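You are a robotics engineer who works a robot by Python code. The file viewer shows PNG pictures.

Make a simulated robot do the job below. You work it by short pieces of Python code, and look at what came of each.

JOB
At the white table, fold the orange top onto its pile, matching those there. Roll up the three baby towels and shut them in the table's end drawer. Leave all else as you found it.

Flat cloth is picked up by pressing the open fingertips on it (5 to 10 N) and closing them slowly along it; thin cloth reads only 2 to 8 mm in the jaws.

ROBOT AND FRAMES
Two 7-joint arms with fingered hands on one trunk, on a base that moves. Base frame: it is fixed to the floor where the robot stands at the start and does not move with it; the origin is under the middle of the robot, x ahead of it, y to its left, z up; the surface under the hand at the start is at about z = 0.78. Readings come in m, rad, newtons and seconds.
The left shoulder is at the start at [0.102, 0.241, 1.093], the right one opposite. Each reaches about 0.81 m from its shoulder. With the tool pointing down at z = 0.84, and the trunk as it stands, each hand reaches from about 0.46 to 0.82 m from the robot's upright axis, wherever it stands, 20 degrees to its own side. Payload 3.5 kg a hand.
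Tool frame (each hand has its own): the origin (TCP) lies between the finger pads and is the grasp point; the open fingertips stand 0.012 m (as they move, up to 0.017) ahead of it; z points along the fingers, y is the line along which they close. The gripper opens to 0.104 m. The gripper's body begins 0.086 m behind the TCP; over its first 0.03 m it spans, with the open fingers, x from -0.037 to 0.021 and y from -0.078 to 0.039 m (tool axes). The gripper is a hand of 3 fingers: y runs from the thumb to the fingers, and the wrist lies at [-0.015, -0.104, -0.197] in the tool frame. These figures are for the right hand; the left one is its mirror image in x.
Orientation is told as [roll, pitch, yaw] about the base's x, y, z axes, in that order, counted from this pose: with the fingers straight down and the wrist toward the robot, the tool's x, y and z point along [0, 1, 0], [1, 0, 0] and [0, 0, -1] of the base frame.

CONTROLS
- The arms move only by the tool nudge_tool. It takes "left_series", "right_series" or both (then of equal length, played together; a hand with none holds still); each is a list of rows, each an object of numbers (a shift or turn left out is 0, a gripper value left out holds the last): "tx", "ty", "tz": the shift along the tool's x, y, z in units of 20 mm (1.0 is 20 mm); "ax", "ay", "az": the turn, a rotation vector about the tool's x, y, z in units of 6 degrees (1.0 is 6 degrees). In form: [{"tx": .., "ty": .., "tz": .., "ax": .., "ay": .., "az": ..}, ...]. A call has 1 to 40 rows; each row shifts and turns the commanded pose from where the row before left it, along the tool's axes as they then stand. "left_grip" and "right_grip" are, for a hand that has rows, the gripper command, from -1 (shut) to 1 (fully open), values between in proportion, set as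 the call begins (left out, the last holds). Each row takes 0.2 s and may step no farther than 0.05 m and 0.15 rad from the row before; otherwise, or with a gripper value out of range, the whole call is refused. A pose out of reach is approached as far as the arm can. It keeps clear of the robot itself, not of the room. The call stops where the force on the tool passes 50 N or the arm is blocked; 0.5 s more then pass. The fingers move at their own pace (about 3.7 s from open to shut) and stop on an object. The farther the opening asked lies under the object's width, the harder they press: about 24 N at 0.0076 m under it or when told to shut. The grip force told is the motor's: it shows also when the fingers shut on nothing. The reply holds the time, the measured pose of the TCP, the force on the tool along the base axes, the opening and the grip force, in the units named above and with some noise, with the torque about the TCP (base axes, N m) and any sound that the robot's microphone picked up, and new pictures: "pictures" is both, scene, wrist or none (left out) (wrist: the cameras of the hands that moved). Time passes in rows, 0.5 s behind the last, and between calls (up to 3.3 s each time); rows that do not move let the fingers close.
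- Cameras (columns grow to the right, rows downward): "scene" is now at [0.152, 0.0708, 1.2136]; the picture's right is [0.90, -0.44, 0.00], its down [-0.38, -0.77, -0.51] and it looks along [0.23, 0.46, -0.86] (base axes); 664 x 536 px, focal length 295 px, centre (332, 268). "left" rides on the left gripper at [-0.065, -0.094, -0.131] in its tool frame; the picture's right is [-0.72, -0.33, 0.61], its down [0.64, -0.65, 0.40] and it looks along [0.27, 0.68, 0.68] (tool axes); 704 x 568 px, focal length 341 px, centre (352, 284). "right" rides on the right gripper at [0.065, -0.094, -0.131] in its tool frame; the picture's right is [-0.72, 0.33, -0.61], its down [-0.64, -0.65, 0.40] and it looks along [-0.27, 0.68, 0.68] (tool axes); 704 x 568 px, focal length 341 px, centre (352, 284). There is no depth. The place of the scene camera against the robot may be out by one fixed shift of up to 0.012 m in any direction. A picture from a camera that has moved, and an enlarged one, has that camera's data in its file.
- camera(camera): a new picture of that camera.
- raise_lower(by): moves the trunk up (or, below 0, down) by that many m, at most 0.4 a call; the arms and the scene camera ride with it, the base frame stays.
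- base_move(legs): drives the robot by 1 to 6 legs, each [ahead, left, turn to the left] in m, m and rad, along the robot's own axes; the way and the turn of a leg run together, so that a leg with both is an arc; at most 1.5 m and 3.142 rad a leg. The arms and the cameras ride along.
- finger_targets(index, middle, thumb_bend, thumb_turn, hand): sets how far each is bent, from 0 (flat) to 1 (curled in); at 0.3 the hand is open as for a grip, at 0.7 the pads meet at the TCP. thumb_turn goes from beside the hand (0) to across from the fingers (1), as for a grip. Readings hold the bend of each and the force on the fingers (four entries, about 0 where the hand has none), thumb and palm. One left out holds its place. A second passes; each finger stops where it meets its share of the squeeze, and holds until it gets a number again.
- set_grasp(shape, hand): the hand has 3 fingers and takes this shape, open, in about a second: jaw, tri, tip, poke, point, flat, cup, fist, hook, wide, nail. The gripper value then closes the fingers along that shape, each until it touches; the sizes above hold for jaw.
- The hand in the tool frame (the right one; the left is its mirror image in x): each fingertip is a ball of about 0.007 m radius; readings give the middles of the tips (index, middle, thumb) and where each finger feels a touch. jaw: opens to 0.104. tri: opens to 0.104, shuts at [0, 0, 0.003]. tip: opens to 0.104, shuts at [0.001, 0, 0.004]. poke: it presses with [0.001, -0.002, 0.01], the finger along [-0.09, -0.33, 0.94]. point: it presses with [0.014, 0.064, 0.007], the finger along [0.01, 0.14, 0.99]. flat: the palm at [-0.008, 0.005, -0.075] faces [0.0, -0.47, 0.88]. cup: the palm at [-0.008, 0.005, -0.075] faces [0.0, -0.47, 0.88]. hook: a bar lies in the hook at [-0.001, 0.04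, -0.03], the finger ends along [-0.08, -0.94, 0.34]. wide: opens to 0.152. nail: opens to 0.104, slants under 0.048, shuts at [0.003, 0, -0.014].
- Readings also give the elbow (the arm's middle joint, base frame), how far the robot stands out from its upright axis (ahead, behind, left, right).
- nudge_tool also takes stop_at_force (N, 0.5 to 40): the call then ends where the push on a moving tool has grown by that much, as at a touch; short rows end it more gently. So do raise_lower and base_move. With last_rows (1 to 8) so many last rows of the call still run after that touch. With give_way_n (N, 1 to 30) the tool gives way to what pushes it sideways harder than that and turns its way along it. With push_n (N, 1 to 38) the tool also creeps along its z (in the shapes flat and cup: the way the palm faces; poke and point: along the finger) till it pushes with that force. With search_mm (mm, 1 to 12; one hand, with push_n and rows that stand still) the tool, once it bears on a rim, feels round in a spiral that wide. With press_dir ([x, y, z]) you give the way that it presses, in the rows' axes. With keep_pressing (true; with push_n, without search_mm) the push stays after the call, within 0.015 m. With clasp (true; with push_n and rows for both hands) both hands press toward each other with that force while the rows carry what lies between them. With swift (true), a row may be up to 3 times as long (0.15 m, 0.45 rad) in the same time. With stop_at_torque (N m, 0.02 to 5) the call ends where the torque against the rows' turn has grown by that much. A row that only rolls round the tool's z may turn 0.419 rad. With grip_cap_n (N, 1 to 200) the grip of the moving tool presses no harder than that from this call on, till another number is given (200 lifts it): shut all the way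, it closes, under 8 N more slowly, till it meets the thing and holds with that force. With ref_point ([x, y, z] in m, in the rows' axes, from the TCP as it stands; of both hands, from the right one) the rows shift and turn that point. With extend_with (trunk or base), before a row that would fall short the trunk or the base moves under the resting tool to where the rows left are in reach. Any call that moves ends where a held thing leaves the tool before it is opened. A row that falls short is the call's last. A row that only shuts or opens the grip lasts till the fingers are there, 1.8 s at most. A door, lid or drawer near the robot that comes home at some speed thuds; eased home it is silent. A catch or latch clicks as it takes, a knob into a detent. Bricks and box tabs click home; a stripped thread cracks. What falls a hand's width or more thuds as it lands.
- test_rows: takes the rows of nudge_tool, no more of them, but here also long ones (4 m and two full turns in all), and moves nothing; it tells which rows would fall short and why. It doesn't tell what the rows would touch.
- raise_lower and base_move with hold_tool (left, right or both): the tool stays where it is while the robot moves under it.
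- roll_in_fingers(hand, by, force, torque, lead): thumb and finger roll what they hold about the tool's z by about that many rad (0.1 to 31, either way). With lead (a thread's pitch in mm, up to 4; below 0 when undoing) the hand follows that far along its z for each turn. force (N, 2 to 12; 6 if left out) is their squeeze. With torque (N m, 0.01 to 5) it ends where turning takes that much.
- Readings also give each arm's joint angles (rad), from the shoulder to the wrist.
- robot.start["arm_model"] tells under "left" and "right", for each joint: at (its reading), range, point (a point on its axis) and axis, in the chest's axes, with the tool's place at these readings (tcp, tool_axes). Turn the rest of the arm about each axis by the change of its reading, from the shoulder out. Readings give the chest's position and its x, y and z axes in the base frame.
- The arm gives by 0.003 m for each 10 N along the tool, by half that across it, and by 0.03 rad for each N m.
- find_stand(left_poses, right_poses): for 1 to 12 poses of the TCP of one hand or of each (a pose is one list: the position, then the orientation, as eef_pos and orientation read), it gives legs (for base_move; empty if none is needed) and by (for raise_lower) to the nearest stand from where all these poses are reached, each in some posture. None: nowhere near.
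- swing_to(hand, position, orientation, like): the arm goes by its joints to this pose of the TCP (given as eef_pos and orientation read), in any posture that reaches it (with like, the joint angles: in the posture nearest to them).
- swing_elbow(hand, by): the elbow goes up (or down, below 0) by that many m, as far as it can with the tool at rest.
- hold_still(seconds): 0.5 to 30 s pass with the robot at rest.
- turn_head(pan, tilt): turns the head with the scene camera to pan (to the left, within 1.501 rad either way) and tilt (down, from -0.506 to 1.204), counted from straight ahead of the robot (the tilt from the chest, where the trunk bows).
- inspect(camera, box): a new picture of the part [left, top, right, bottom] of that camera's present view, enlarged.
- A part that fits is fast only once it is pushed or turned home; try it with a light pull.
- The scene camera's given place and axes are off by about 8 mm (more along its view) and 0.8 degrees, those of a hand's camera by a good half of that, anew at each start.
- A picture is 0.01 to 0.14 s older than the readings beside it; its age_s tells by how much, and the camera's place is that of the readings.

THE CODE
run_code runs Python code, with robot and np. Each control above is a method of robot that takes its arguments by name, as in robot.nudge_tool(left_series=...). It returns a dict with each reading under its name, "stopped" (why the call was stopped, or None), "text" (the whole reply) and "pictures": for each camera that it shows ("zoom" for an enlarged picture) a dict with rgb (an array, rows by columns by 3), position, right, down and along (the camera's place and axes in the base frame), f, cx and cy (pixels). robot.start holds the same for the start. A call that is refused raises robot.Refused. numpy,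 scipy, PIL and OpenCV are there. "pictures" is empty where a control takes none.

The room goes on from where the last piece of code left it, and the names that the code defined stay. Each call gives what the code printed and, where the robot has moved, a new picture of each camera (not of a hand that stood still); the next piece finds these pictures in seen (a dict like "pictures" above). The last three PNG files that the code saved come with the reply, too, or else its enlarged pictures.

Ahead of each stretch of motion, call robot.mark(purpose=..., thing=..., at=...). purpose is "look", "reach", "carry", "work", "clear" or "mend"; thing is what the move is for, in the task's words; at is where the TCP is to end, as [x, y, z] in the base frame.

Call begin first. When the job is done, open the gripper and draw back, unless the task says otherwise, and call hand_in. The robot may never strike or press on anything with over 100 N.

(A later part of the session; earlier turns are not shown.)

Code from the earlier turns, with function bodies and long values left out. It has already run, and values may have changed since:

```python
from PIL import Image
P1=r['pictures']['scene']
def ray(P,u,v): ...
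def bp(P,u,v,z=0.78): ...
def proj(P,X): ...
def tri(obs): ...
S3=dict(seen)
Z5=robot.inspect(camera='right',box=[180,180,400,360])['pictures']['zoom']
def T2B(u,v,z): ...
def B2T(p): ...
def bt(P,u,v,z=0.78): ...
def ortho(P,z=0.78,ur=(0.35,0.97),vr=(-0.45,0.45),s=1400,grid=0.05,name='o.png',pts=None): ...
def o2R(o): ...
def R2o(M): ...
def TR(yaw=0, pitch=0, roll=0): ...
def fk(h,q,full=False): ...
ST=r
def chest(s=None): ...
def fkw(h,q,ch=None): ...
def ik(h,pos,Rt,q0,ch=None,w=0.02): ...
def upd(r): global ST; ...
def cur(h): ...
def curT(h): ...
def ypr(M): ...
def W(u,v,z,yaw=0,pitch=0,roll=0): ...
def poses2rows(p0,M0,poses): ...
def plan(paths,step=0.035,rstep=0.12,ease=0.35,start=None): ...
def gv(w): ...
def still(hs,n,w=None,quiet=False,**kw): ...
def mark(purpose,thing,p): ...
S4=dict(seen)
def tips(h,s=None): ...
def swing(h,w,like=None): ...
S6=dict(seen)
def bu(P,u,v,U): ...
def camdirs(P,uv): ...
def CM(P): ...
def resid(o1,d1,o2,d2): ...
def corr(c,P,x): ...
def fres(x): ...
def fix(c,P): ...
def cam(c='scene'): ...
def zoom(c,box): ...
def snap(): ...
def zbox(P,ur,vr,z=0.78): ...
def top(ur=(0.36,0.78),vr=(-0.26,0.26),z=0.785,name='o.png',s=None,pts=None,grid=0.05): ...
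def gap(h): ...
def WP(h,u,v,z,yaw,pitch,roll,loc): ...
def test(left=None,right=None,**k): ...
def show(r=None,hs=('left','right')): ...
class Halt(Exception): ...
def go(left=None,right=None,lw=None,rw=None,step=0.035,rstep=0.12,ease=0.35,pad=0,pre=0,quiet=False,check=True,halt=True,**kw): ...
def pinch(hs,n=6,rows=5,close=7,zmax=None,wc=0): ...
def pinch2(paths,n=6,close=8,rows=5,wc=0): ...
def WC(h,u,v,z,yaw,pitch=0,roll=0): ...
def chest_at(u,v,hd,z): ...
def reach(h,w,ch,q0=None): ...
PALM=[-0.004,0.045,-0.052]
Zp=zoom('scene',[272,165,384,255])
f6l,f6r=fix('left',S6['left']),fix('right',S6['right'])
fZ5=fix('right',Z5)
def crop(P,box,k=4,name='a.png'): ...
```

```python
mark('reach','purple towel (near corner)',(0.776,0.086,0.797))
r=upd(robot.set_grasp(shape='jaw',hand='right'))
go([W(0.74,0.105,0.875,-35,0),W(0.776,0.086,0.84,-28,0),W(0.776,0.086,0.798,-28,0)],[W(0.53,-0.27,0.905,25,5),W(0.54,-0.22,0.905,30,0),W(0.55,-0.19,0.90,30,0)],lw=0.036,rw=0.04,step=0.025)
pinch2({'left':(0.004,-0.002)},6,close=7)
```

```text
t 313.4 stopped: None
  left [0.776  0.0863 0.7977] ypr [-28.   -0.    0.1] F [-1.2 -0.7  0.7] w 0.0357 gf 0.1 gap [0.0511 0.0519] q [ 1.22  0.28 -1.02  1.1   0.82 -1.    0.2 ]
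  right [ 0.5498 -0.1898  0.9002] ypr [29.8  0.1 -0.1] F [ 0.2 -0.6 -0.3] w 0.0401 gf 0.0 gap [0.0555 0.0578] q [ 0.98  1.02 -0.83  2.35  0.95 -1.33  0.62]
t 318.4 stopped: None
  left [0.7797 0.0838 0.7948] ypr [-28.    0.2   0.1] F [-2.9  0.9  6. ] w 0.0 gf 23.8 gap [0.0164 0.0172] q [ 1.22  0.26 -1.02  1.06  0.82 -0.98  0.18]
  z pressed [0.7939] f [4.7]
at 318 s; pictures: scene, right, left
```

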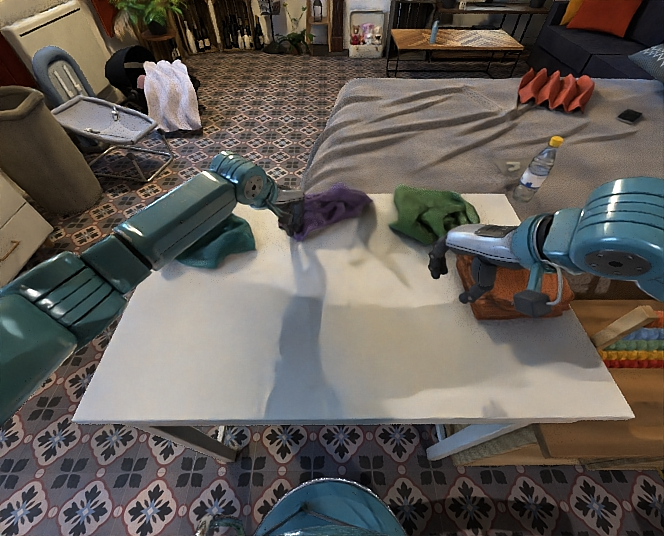

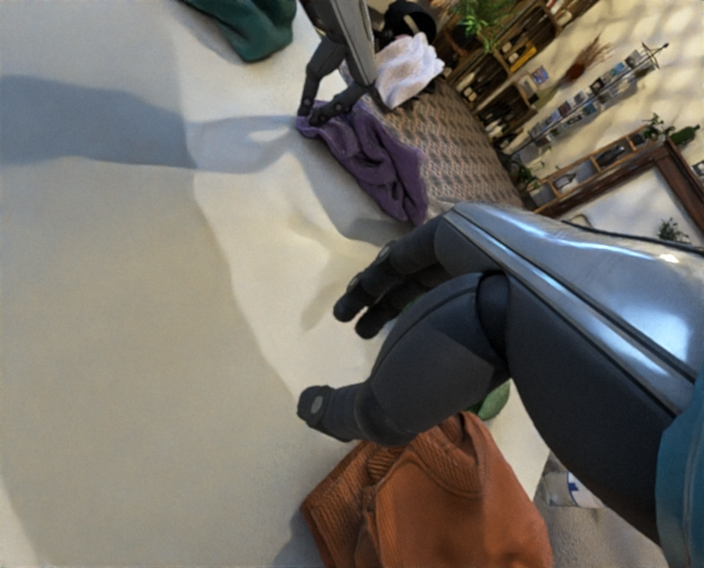

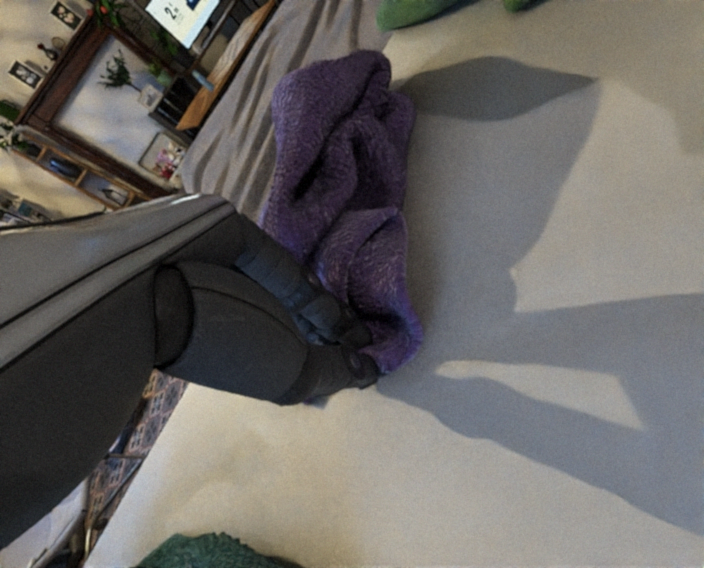

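```python
mark('work','purple towel (draw it open)',(0.56,0.10,1.03))
go([W(0.765,0.084,0.83,-28,0),W(0.66,0.09,0.93,-28,8),W(0.56,0.10,1.03,-30,18)],None,step=0.025,pad=1)
Z=zoom('scene',[220,130,450,316])
```

```text
t 321.8 stopped: None
  left [0.5602 0.1003 1.0268] ypr [-30.   18.   -0.1] F [-1.5 -0.6 -0.1] w 0.0 gf 24.0 gap [0.0159 0.0169] q [ 1.22  0.73 -0.74  2.48  0.85 -1.56  0.83]
at 323 s; pictures: scene, left, 411_zoom.png
```

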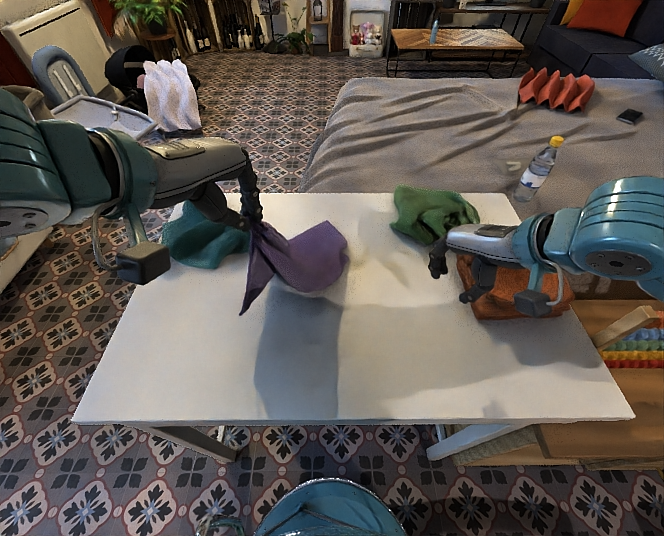

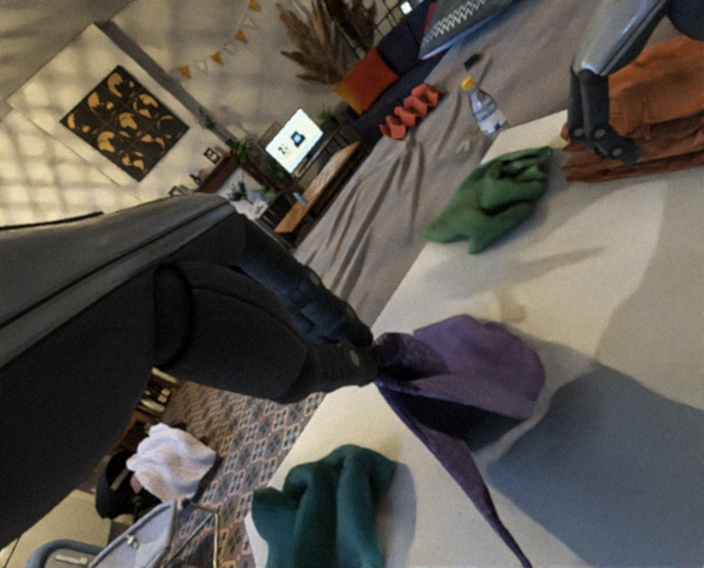

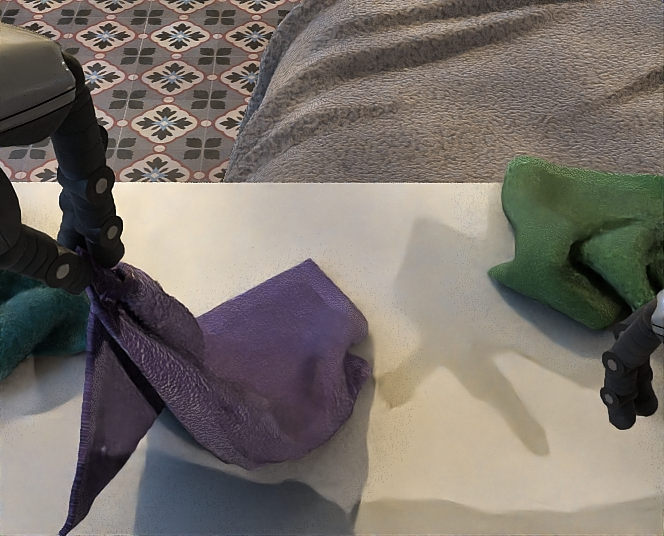

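```python
PS=cam('scene');PL=cam('left');PR=cam('right')
X,e=tri([(PS,239.5,315.5),(PL,531,570)]);print('B',B2T(X).round(3),e,bt(PS,239.5,315.5,0.785).round(3))
X,e=tri([(Z,310,259),(PL,415,331)]);print('far',B2T(X).round(3),e)
X,e=tri([(Z,250,467),(PL,530,418)]);print('bend',B2T(X).round(3),e)
Image.fromarray(PR['rgb']).save('a.png');Image.fromarray(zoom('left',[340,290,620,516])['rgb']).save('b.png')
```

```text
B [0.531 0.149 0.847] [array([ 1.6, -2.2]), array([4.3, 8.8])] [0.562 0.172 0.785]
far [0.816 0.008 0.792] [array([0.1, 0.2]), array([-0.2, -0. ])]
bend [0.614 0.049 0.784] [array([-0.2,  0.6]), array([-0.5, -0.4])]
at 323 s; pictures: a.png, b.png
```

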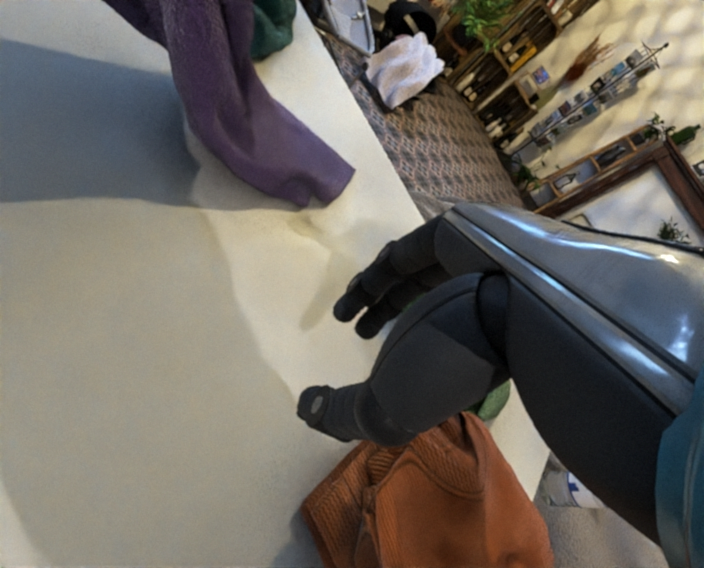

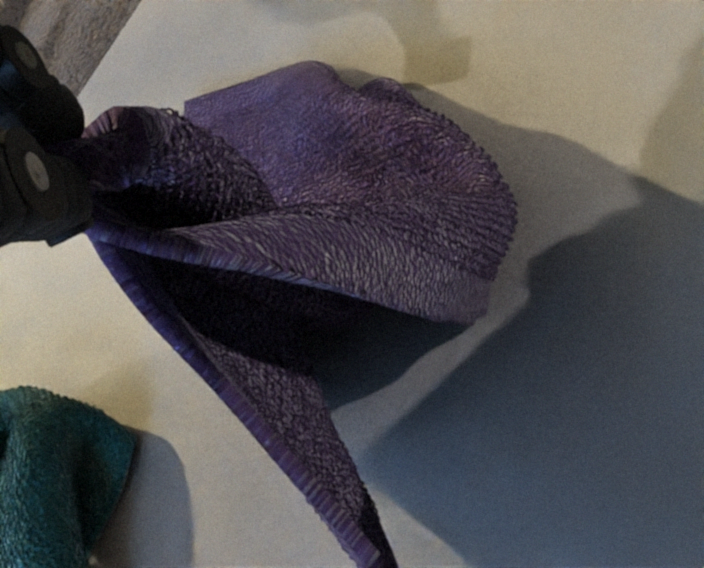

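```python
mark('work','purple towel (lay the short edge across)',(0.47,-0.05,0.80))
go([W(0.505,0.09,0.965,-35,12),W(0.482,0.03,0.915,-45,8),W(0.473,-0.025,0.85,-52,3),W(0.47,-0.05,0.802,-55,0)],[W(0.55,-0.2,0.90,30,0),W(0.54,-0.21,0.90,30,0),W(0.53,-0.22,0.90,30,0),W(0.52,-0.23,0.90,30,0)],step=0.02)
ZS=top(ur=(0.38,0.88),vr=(-0.25,0.25))
```

```text
Traceback (most recent call last):
  File "code92", line 3, in <module>
    go([W(0.505,0.09,0.965,-35,12),W(0.482,0.03,0.915,-45,8),W(0.473,-0.025,0.85,-52,3),W(0.47,-0.05,0.802,-55,0)],[W(0.55,-0.2,0.90,30,0),W(0.54,-0.21,0.90,30,0),W(0.53,-0.22,0.90,30,0),W(0.52,-0.23,0.90,30,0)],step=0.02)
    ~~^^^^^^^^^^^^^^^^^^^^^^^^^^^^^^^^^^^^^^^^^^^^^^^^^^^^^^^^^^^^^^^^^^^^^^^^^^^^^^^^^^^^^^^^^^^^^^^^^^^^^^^^^^^^^^^^^^^^^^^^^^^^^^^^^^^^^^^^^^^^^^^^^^^^^^^^^^^^^^^^^^^^^^^^^^^^^^^^^^^^^^^^^^^^^^^^^^^^^^^^^^^^^^^^^^^^^^^^
  File "code34", line 26, in go
    if 'every row is in reach' not in t: raise Halt('NOT MOVED (%d rows): '%n+' '.join(l for l in t.split('\n') if 'fingertips at' not in l))
                                         ^^^^^^^^^^^^^^^^^^^^^^^^^^^^^^^^^^^^^^^^^^^^^^^^^^^^^^^^^^^^^^^^^^^^^^^^^^^^^^^^^^^^^^^^^^^^^^^^^^^^
Halt: NOT MOVED (17 rows): left hand would fall short: row 2, 3, 4 (row 2: joint 4 at its end (1 is at the shoulder); short by 0.014 m and 0.017 rad; another posture of the arm reaches the last pose; with extend_with the robot looks for a place from which the rows are in reach)
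at 323 s; pictures: scene
```

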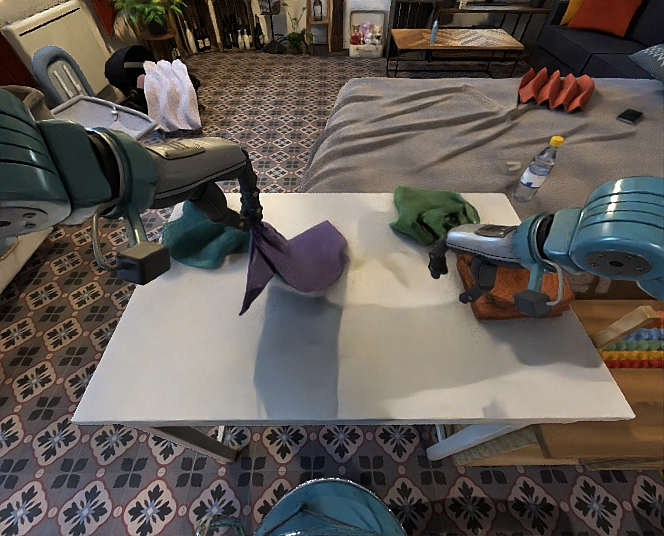

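```python
r=upd(robot.raise_lower(by=0.07,hold_tool='both'));show();print(ST['chest position'])
go([W(0.515,0.085,0.965,-42,8),W(0.49,0.03,0.915,-50,5),W(0.478,-0.025,0.85,-54,2),W(0.475,-0.05,0.802,-55,0)],[W(0.55,-0.2,0.90,30,0),W(0.54,-0.21,0.90,30,0),W(0.53,-0.22,0.90,30,0),W(0.52,-0.23,0.90,30,0)],step=0.02)
ZS=top(ur=(0.38,0.88),vr=(-0.25,0.25))
```

```text
t 324.3 stopped: None
  left [0.5603 0.1001 1.0262] ypr [-30.   17.9  -0.1] F [-1.5 -0.3  0.3] w 0.0 gf 24.1 gap [0.0159 0.0169] q [ 0.98  0.79 -0.87  2.4   0.64 -1.33  0.78]
  right [ 0.5495 -0.1898  0.9   ] ypr [29.8  0.1 -0.1] F [ 0.5 -0.3 -0.8] w 0.0401 gf 0.1 gap [0.0555 0.0578] q [ 0.82  0.98 -0.94  2.2   0.79 -1.14  0.56]
[0.1375, 0.0616, 1.2076]
t 328.4 stopped: None
  left [ 0.4757 -0.0498  0.8037] ypr [-54.7   0.3   0.2] F [-2.8 -0.6  3.4] w 0.0 gf 23.6 gap [0.0159 0.0157] q [ 0.79  0.35 -1.32  1.92  0.45 -1.14  0.48]
  right [ 0.5204 -0.2298  0.9004] ypr [30.4  0.1 -0.1] F [ 0.6  0.2 -0.7] w 0.0401 gf 0.0 gap [0.0555 0.0578] q [ 0.73  1.18 -0.91  2.29  0.84 -1.01  0.54]
at 328 s; pictures: scene, right, left, o.png
```

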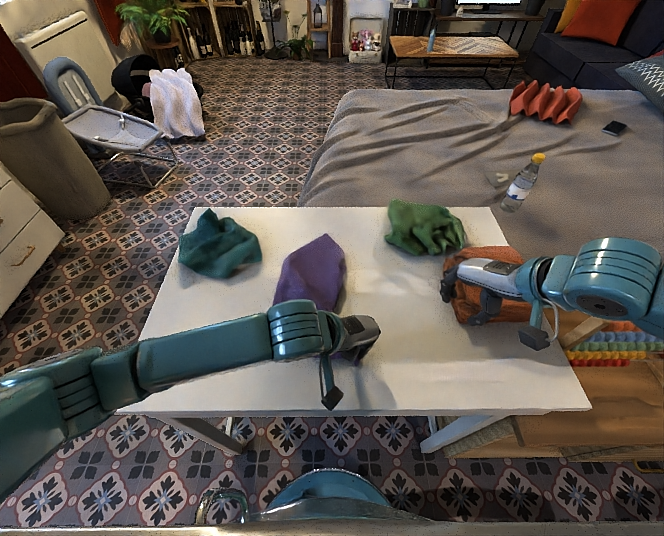

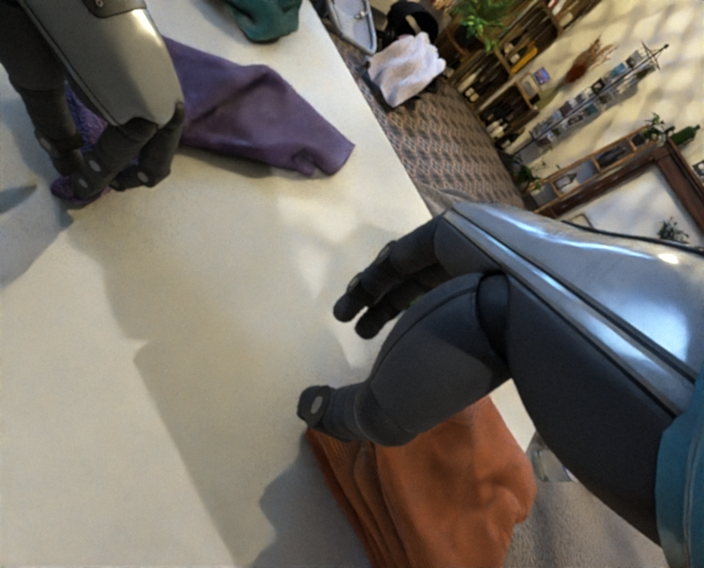

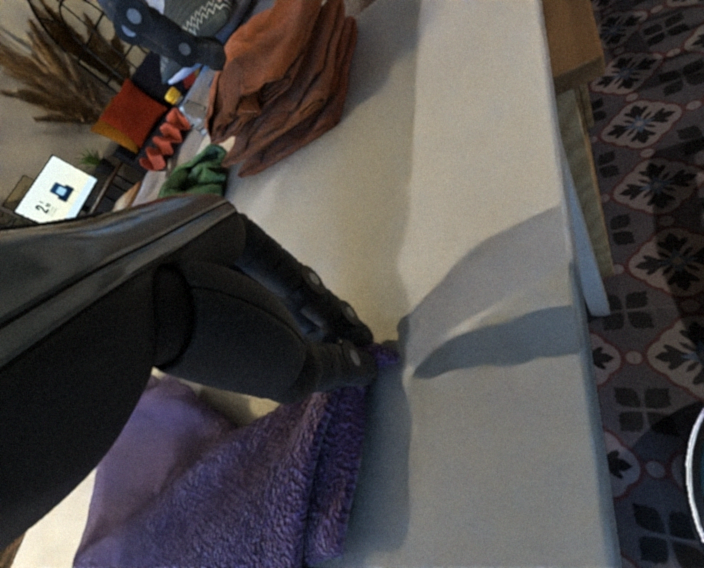

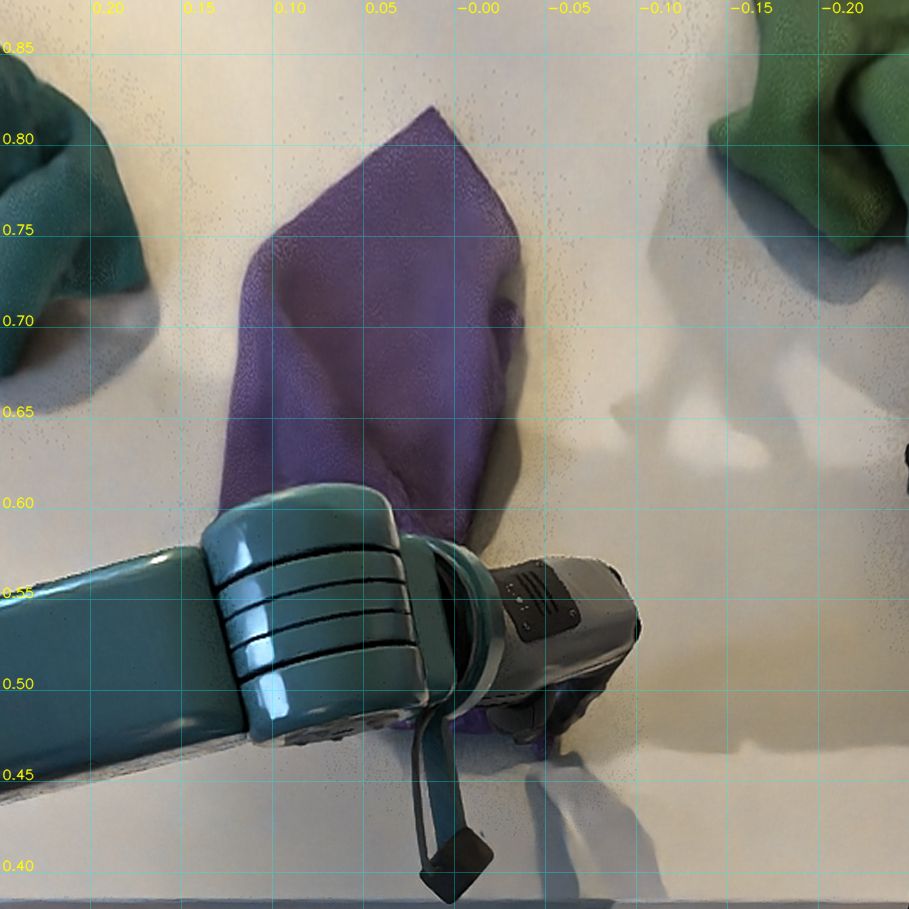

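```python
mark('reach','purple towel (left corner)',(0.50,0.22,0.89))
still(['left'],5,w=0.036,quiet=True)
go([W(0.477,-0.045,0.85,-55,0),W(0.49,0.10,0.885,-48,0),W(0.51,0.23,0.885,-40,0)],None,step=0.035,halt=False)
ZS=top(ur=(0.38,0.88),vr=(-0.25,0.25))
```

```text
t 333.0 stopped: None
  left [0.512  0.2294 0.8858] ypr [-40.3  -0.1   0. ] F [-2.2 -0.5  0.5] w 0.0377 gf 0.1 gap [0.0517 0.0524] q [ 0.75  1.23 -0.98  2.24  0.98 -0.88  0.3 ]
at 333 s; pictures: scene, left, o.png
```

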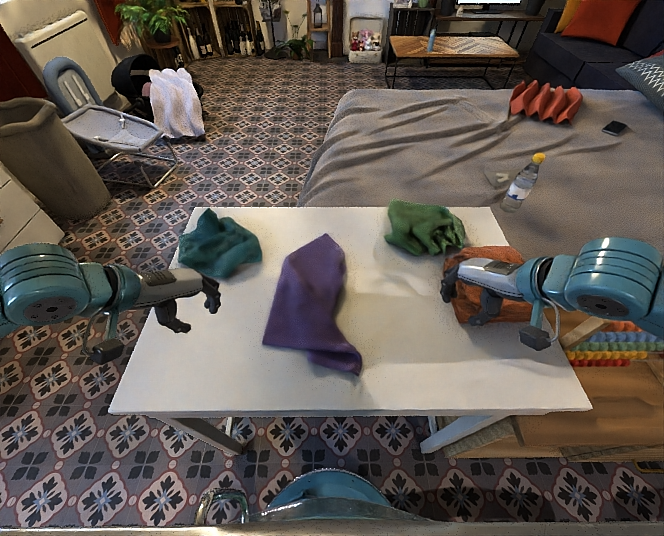

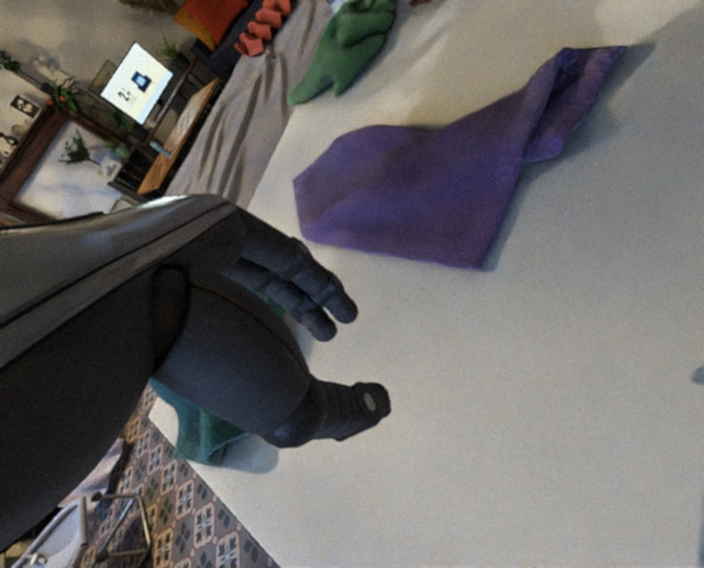

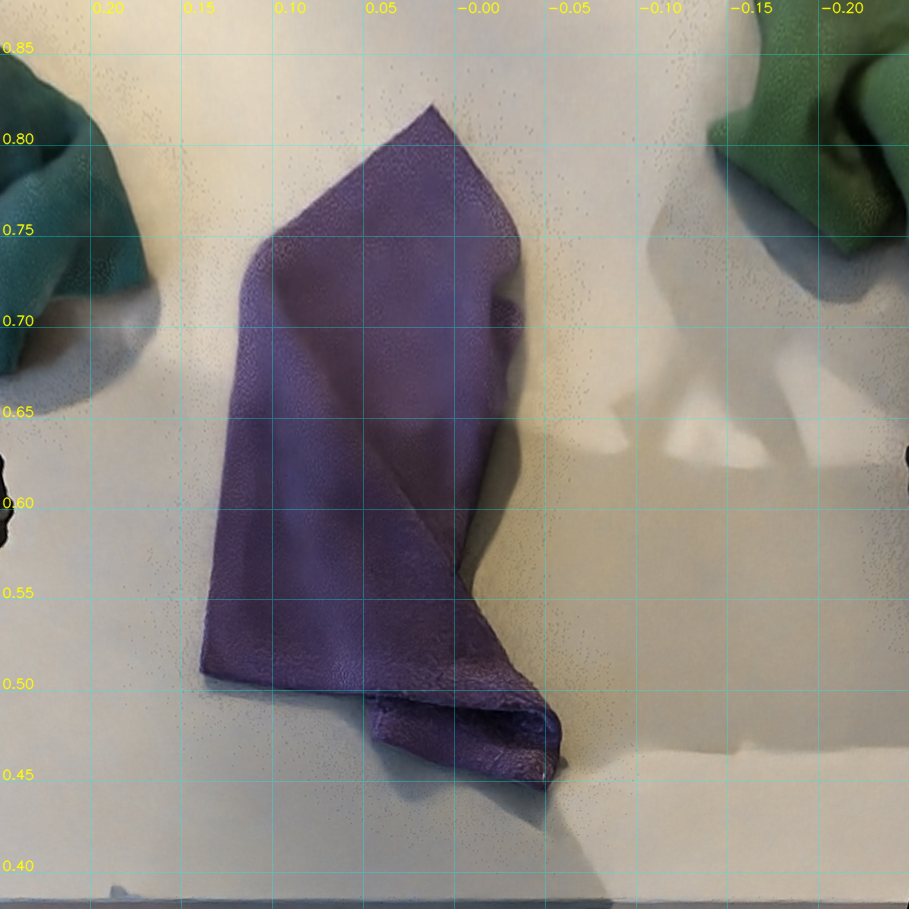

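```python
snap()
top((0.36,0.96),(-0.5,0.45),0.785)
show()
```

```text
t 333.0 stopped: None
  left [0.512  0.2294 0.8858] ypr [-40.3  -0.1   0. ] F [-2.2 -0.5  0.5] w 0.0377 gf 0.1 gap [0.0517 0.0524] q [ 0.75  1.23 -0.98  2.24  0.98 -0.88  0.3 ]
  right [ 0.5204 -0.2302  0.9003] ypr [30.4  0.1  0. ] F [ 0.5  0.1 -0.7] w 0.0401 gf 0.1 gap [0.0555 0.0578] q [ 0.73  1.19 -0.9   2.29  0.85 -1.01  0.54]
at 333 s; pictures: o.png
```

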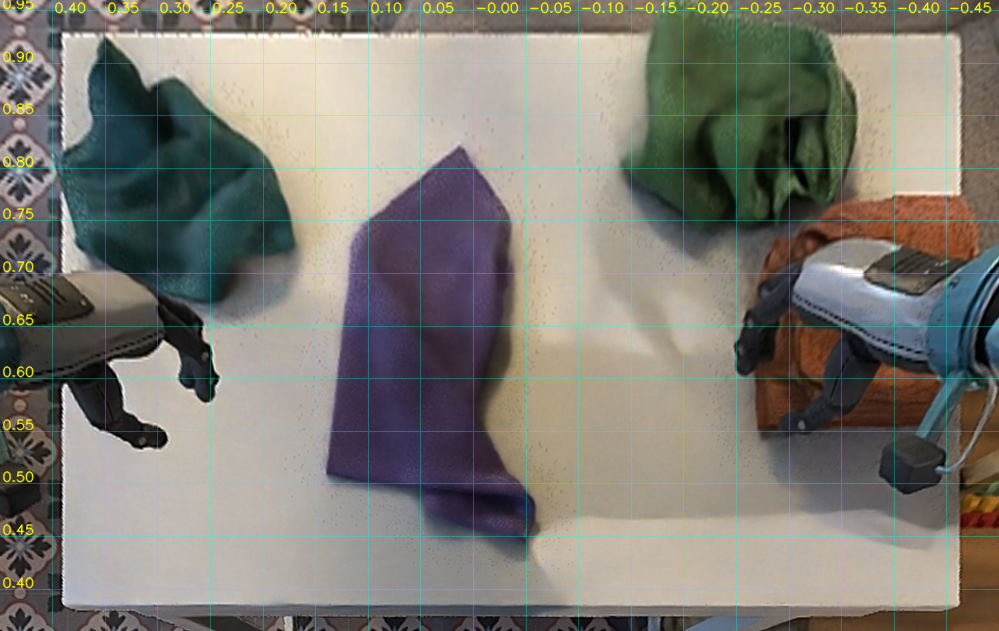

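```python
from PIL import Image
Z=top((0.40,0.62),(-0.10,0.18),0.79,name='o.png')
PR=cam('right');PL=cam('left')
ZR=zoom('right',zbox(PR,(0.42,0.56),(-0.08,0.08),0.79))
Image.fromarray(ZR['rgb']).save('a.png')
ZL=zoom('left',zbox(PL,(0.42,0.56),(-0.08,0.15),0.79))
Image.fromarray(ZL['rgb']).save('b.png')
```

```text
at 333 s; pictures: o.png, a.png, b.png
```

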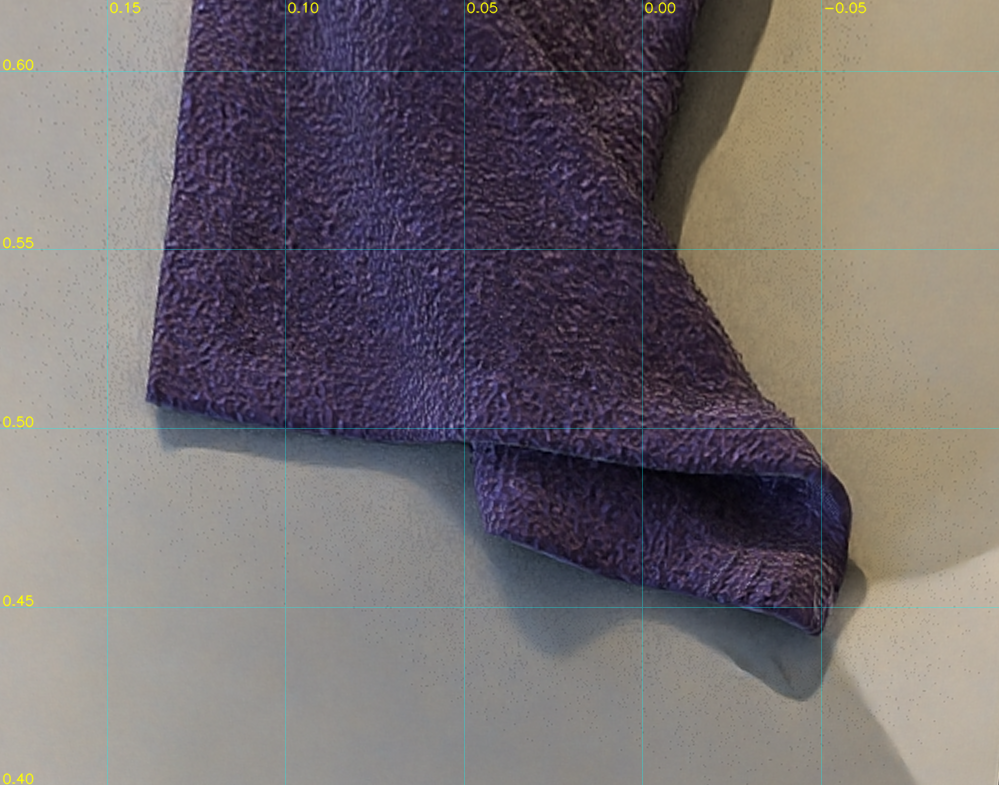

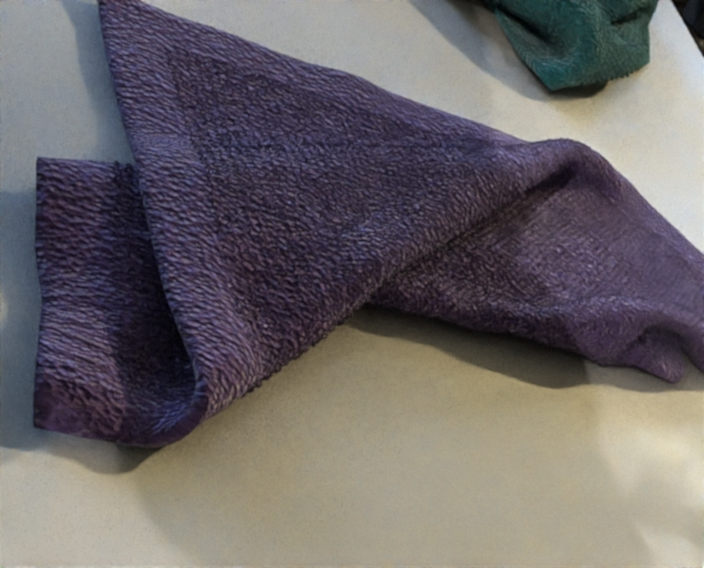

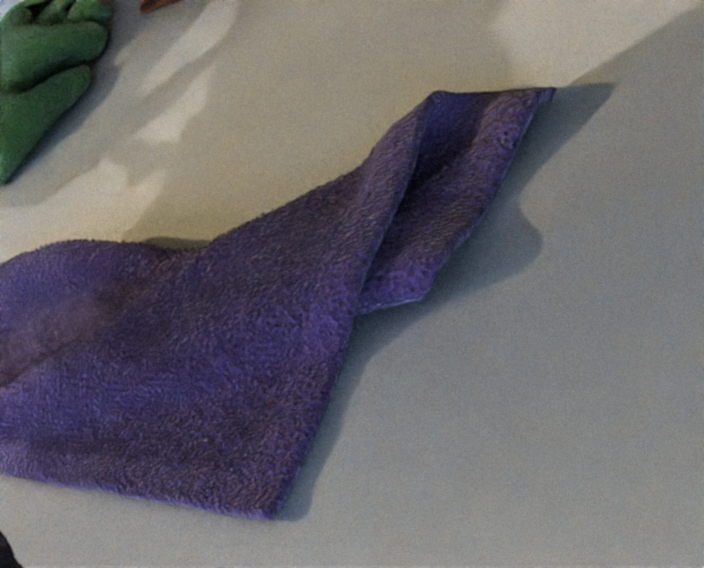

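```python
def T3(obs):
    X,e=tri(obs);print(B2T(X).round(4),e);return B2T(X)
def sp(Z,u,v,z): 
    q=proj(Z,T2B(u,v,z));return (Z,q[0],q[1])
A=T3([sp(Z,0.442,-0.05,0.79),(ZR,35,428),(ZL,555,88)])
B=T3([sp(Z,0.508,0.138,0.79),(ZL,273,517)])
N=T3([sp(Z,0.471,0.043,0.79),(ZR,37,158),(ZL,425,298)])
M=T3([sp(Z,0.487,-0.048,0.79),(ZR,203,395),(ZL,432,95)])
```

```text
[ 0.443  -0.0509  0.7874] [array([ 1.4, -0.4]), array([ 5.1, -2.4]), array([4.5, 0.2])]
[0.509  0.1384 0.7887] [array([-0. , -0.8]), array([1. , 0.1])]
[0.47   0.0445 0.7916] [array([-3.6,  0.9]), array([12.6,  3.6]), array([ 7.9, -3.4])]
[ 0.4821 -0.0493  0.8017] [array([5.2, 0. ]), array([ 4.2, -7.3]), array([4.1, 3.8])]
at 333 s; pictures: none, as the robot has not moved
```

```python
mark('reach','purple baby towel',(0.52,0.128,0.795))
go([W(0.52,0.135,0.84,-35),W(0.522,0.126,0.798,-35)],[W(0.46,-0.06,0.86,58),W(0.453,-0.037,0.83,62),W(0.453,-0.037,0.798,62)],lw=0.04,rw=0.04)
print(B2T(tips('left')).round(3),B2T(tips('right')).round(3))
```

```text
t 335.2 stopped: None
  left [0.5212 0.1256 0.7975] ypr [-35.1  -0.2  -0. ] F [-1.6 -0.6  0.5] w 0.0408 gf 0.1 gap [0.056  0.0559] q [ 0.66  0.79 -1.11  2.06  0.48 -1.01  0.58]
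  right [ 0.452  -0.0364  0.7989] ypr [61.9 -0.1  0.3] F [ 1.6 -0.2 -0.6] w 0.0401 gf 0.0 gap [0.0555 0.0578] q [ 0.7   0.63 -1.23  2.09  0.61 -1.03  0.24]
[[0.541 0.55  0.499]
 [0.105 0.119 0.143]
 [0.395 0.337 0.795]] [[ 0.459  0.475  0.439]
 [-0.009 -0.016 -0.061]
 [ 0.425  0.126  0.795]]
at 335 s; pictures: scene, right, left
```

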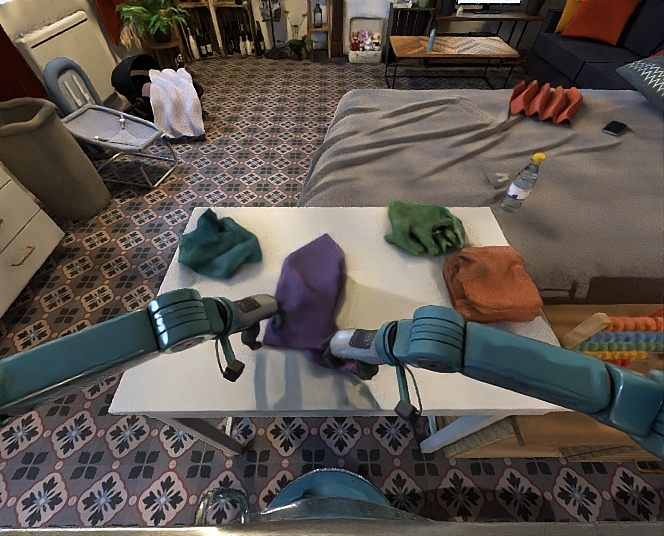

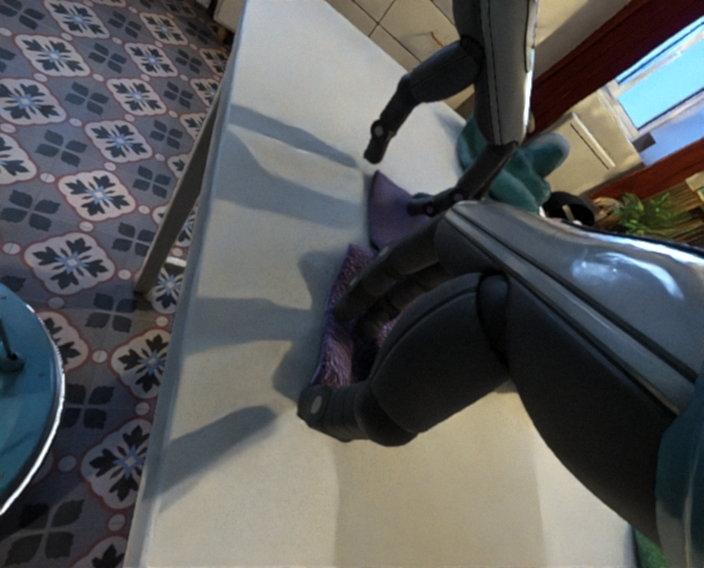

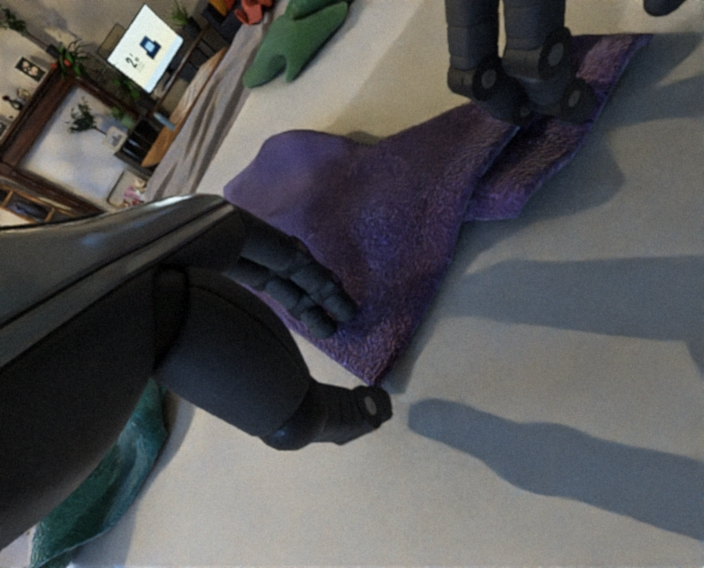

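```python
mark('reach','purple baby towel',(0.525,0.124,0.793))
pinch2({'left':(0.004,-0.003),'right':(0.002,0.004)},n=5,close=7)
```

```text
t 340.8 stopped: None
  left [0.5246 0.1231 0.7948] ypr [-35.1  -0.2   0. ] F [-3.1  0.3  5.2] w 0.0 gf 24.3 gap [0.0093 0.0076] q [ 0.67  0.78 -1.11  2.04  0.48 -1.01  0.58]
  right [ 0.4547 -0.0331  0.7945] ypr [61.8  0.1 -0. ] F [ 1.2 -2.2  5.7] w 0.0 gf 24.6 gap [0.0154 0.0186] q [ 0.7   0.62 -1.24  2.07  0.6  -1.02  0.23]
  z pressed [0.7942 0.7937] f [5.  6.6]
at 341 s; pictures: scene, right, left
```

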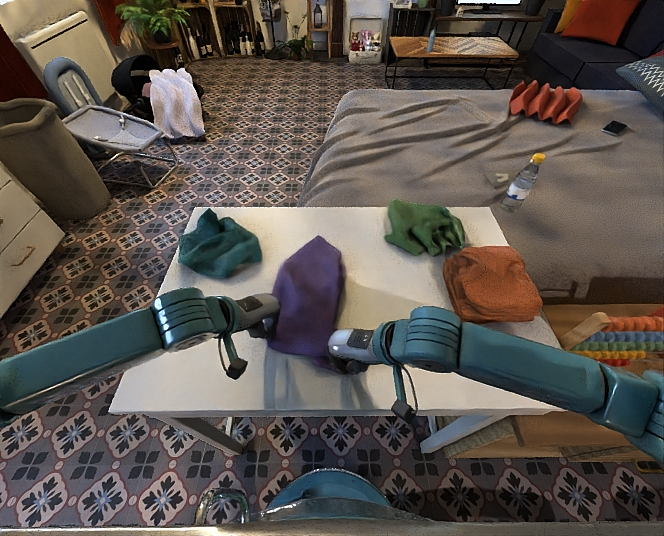

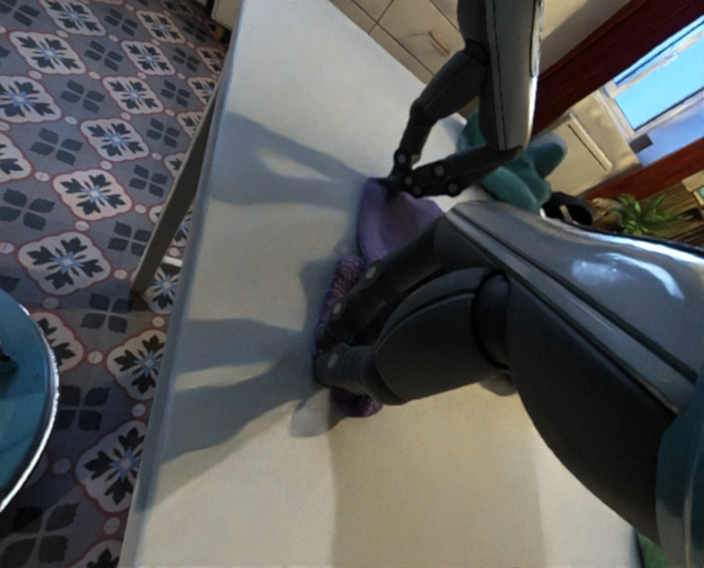

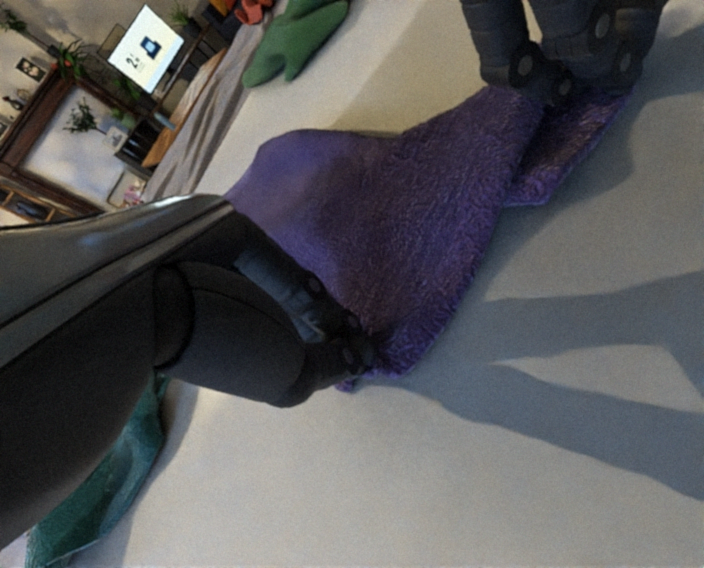

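```python
S=snap()
PL=cam('left')
ZL=zoom('left',(250,270,490,464));Image.fromarray(ZL['rgb']).save('a.png')
for px in [(345,388),(405,374),(440,335),(490,240)]: print(px,bt(PL,*px,0.787).round(3))
print([B2T(t).round(3) for t in tips('left')])
```

```text
(345, 388) [0.53  0.142 0.787]
(405, 374) [0.5   0.124 0.787]
(440, 335) [0.491 0.103 0.787]
(490, 240) [0.484 0.054 0.787]
[array([0.519, 0.119, 0.793]), array([0.531, 0.13 , 0.791]), array([0.524, 0.126, 0.793])]
at 341 s; pictures: a.png
```

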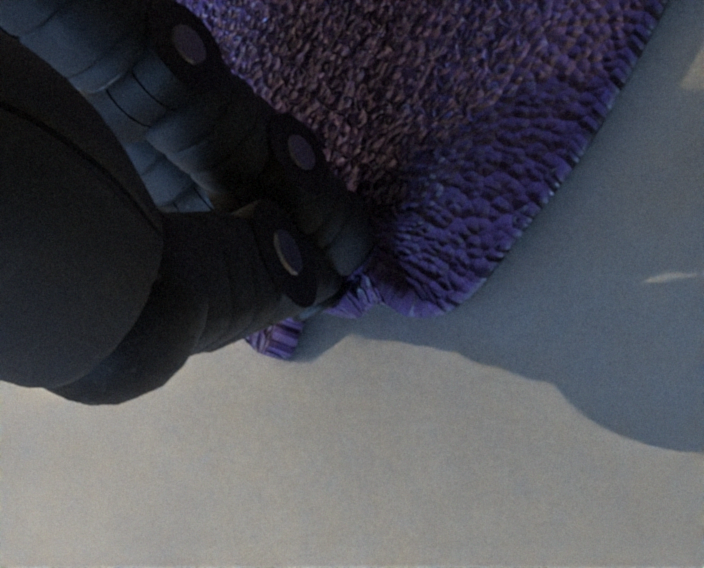

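```python
mark('work','purple baby towel',(0.55,0.12,0.86))
go([W(0.528,0.123,0.82,-35),W(0.545,0.123,0.86,-35,5)],[W(0.46,-0.035,0.82,62),W(0.50,-0.045,0.86,62,5)],step=0.02)
```

```text
t 342.4 stopped: None
  left [0.5459 0.1232 0.8576] ypr [-34.6   5.   -0.1] F [-1.7 -0.6  0.6] w 0.0 gf 3.0 gap [0.011  0.0123] q [ 0.73  0.83 -1.03  2.15  0.55 -1.05  0.59]
  right [ 0.5001 -0.0451  0.8579] ypr [62.2  4.7  0.5] F [ 1.7 -0.3 -1.1] w 0.0 gf 24.2 gap [0.014 0.018] q [ 0.82  0.68 -1.13  2.1   0.83 -1.01  0.15]
at 342 s; pictures: scene, right, left
```

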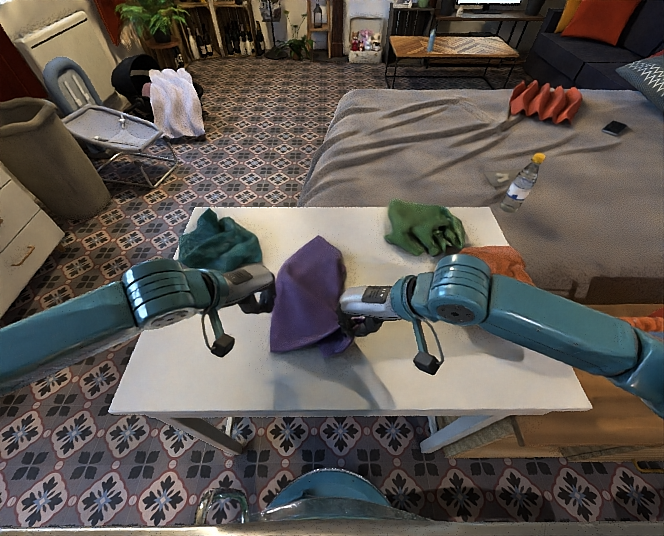

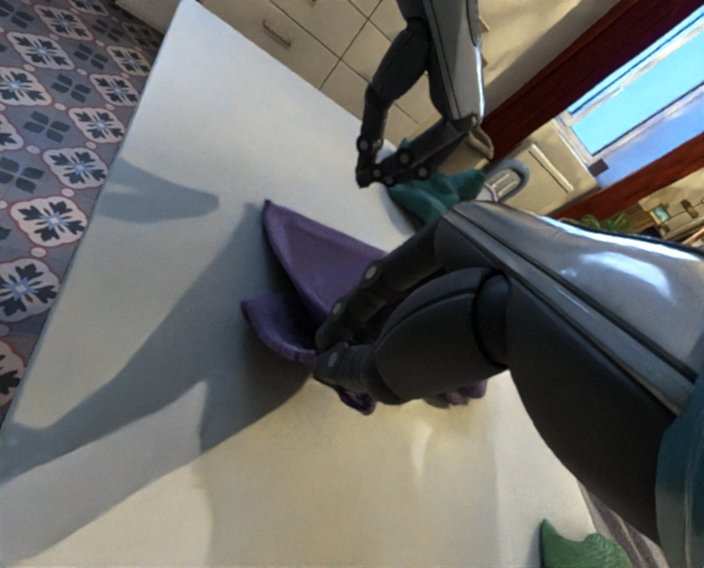

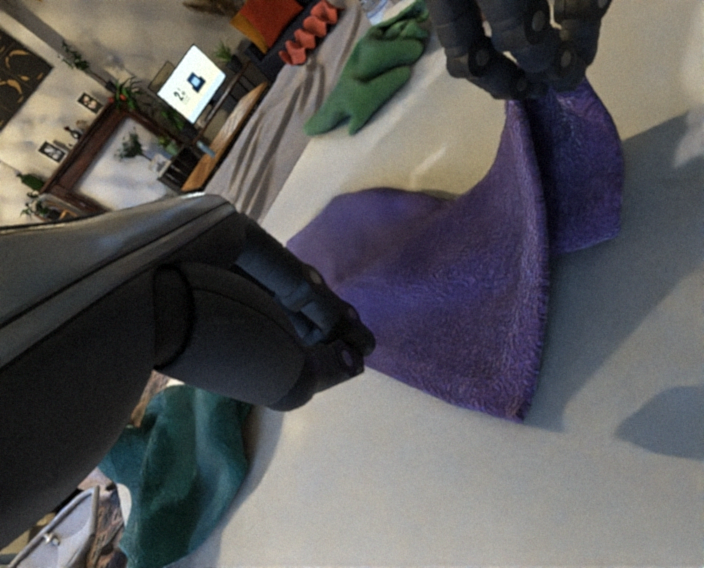

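```python
PL=cam('left');PR=cam('right')
Z=top((0.40,0.72),(-0.14,0.22),0.788)
B=T3([(PL,521,421),(PR,266,201)])
for px in [(521,421),(370,368),(545,300)]: print(px,bt(PL,*px,0.788).round(3))
```

```text
[0.489  0.1187 0.7906] [array([3.8, 2.2]), array([2.1, 0.5])]
(521, 421) [0.492 0.118 0.788]
(370, 368) [0.597 0.127 0.788]
(545, 300) [0.5   0.052 0.788]
at 342 s; pictures: o.png
```

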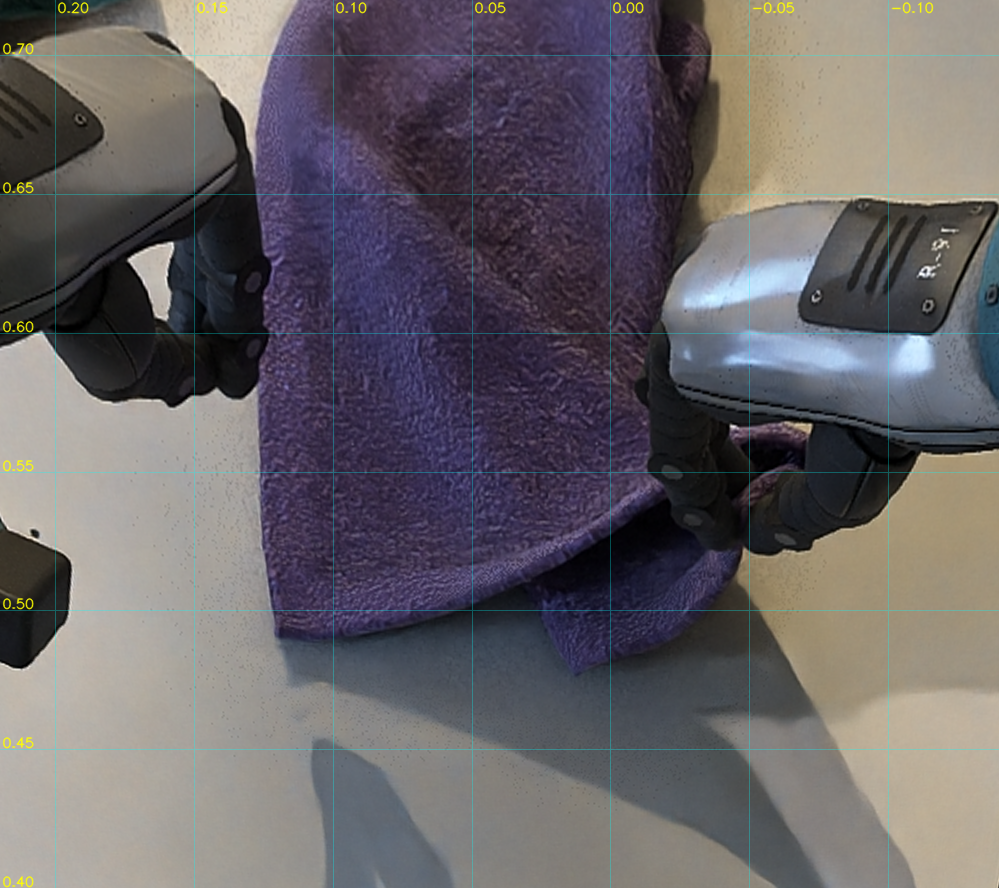

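```python
mark('mend','purple baby towel',(0.526,0.099,0.794))
go([W(0.53,0.105,0.83,-27),W(0.526,0.099,0.812,-24),W(0.526,0.099,0.798,-24)],None,lw=0.04,step=0.012,pad=1,quiet=True)
print([B2T(t).round(3) for t in tips('left')])
pinch2({'left':(0,0)},n=6,close=7)
```

```text
[array([0.547, 0.082, 0.794]), array([0.555, 0.097, 0.794]), array([0.5  , 0.11 , 0.795])]
t 349.5 stopped: None
  left [0.526  0.0987 0.7946] ypr [-24.    0.1   0.1] F [-1.6 -0.1  5.7] w 0.0 gf 23.8 gap [0.0165 0.0196] q [ 0.61  0.65 -1.09  2.05  0.28 -1.19  0.79]
  z pressed [0.7938] f [4.9]
at 350 s; pictures: scene, left
```

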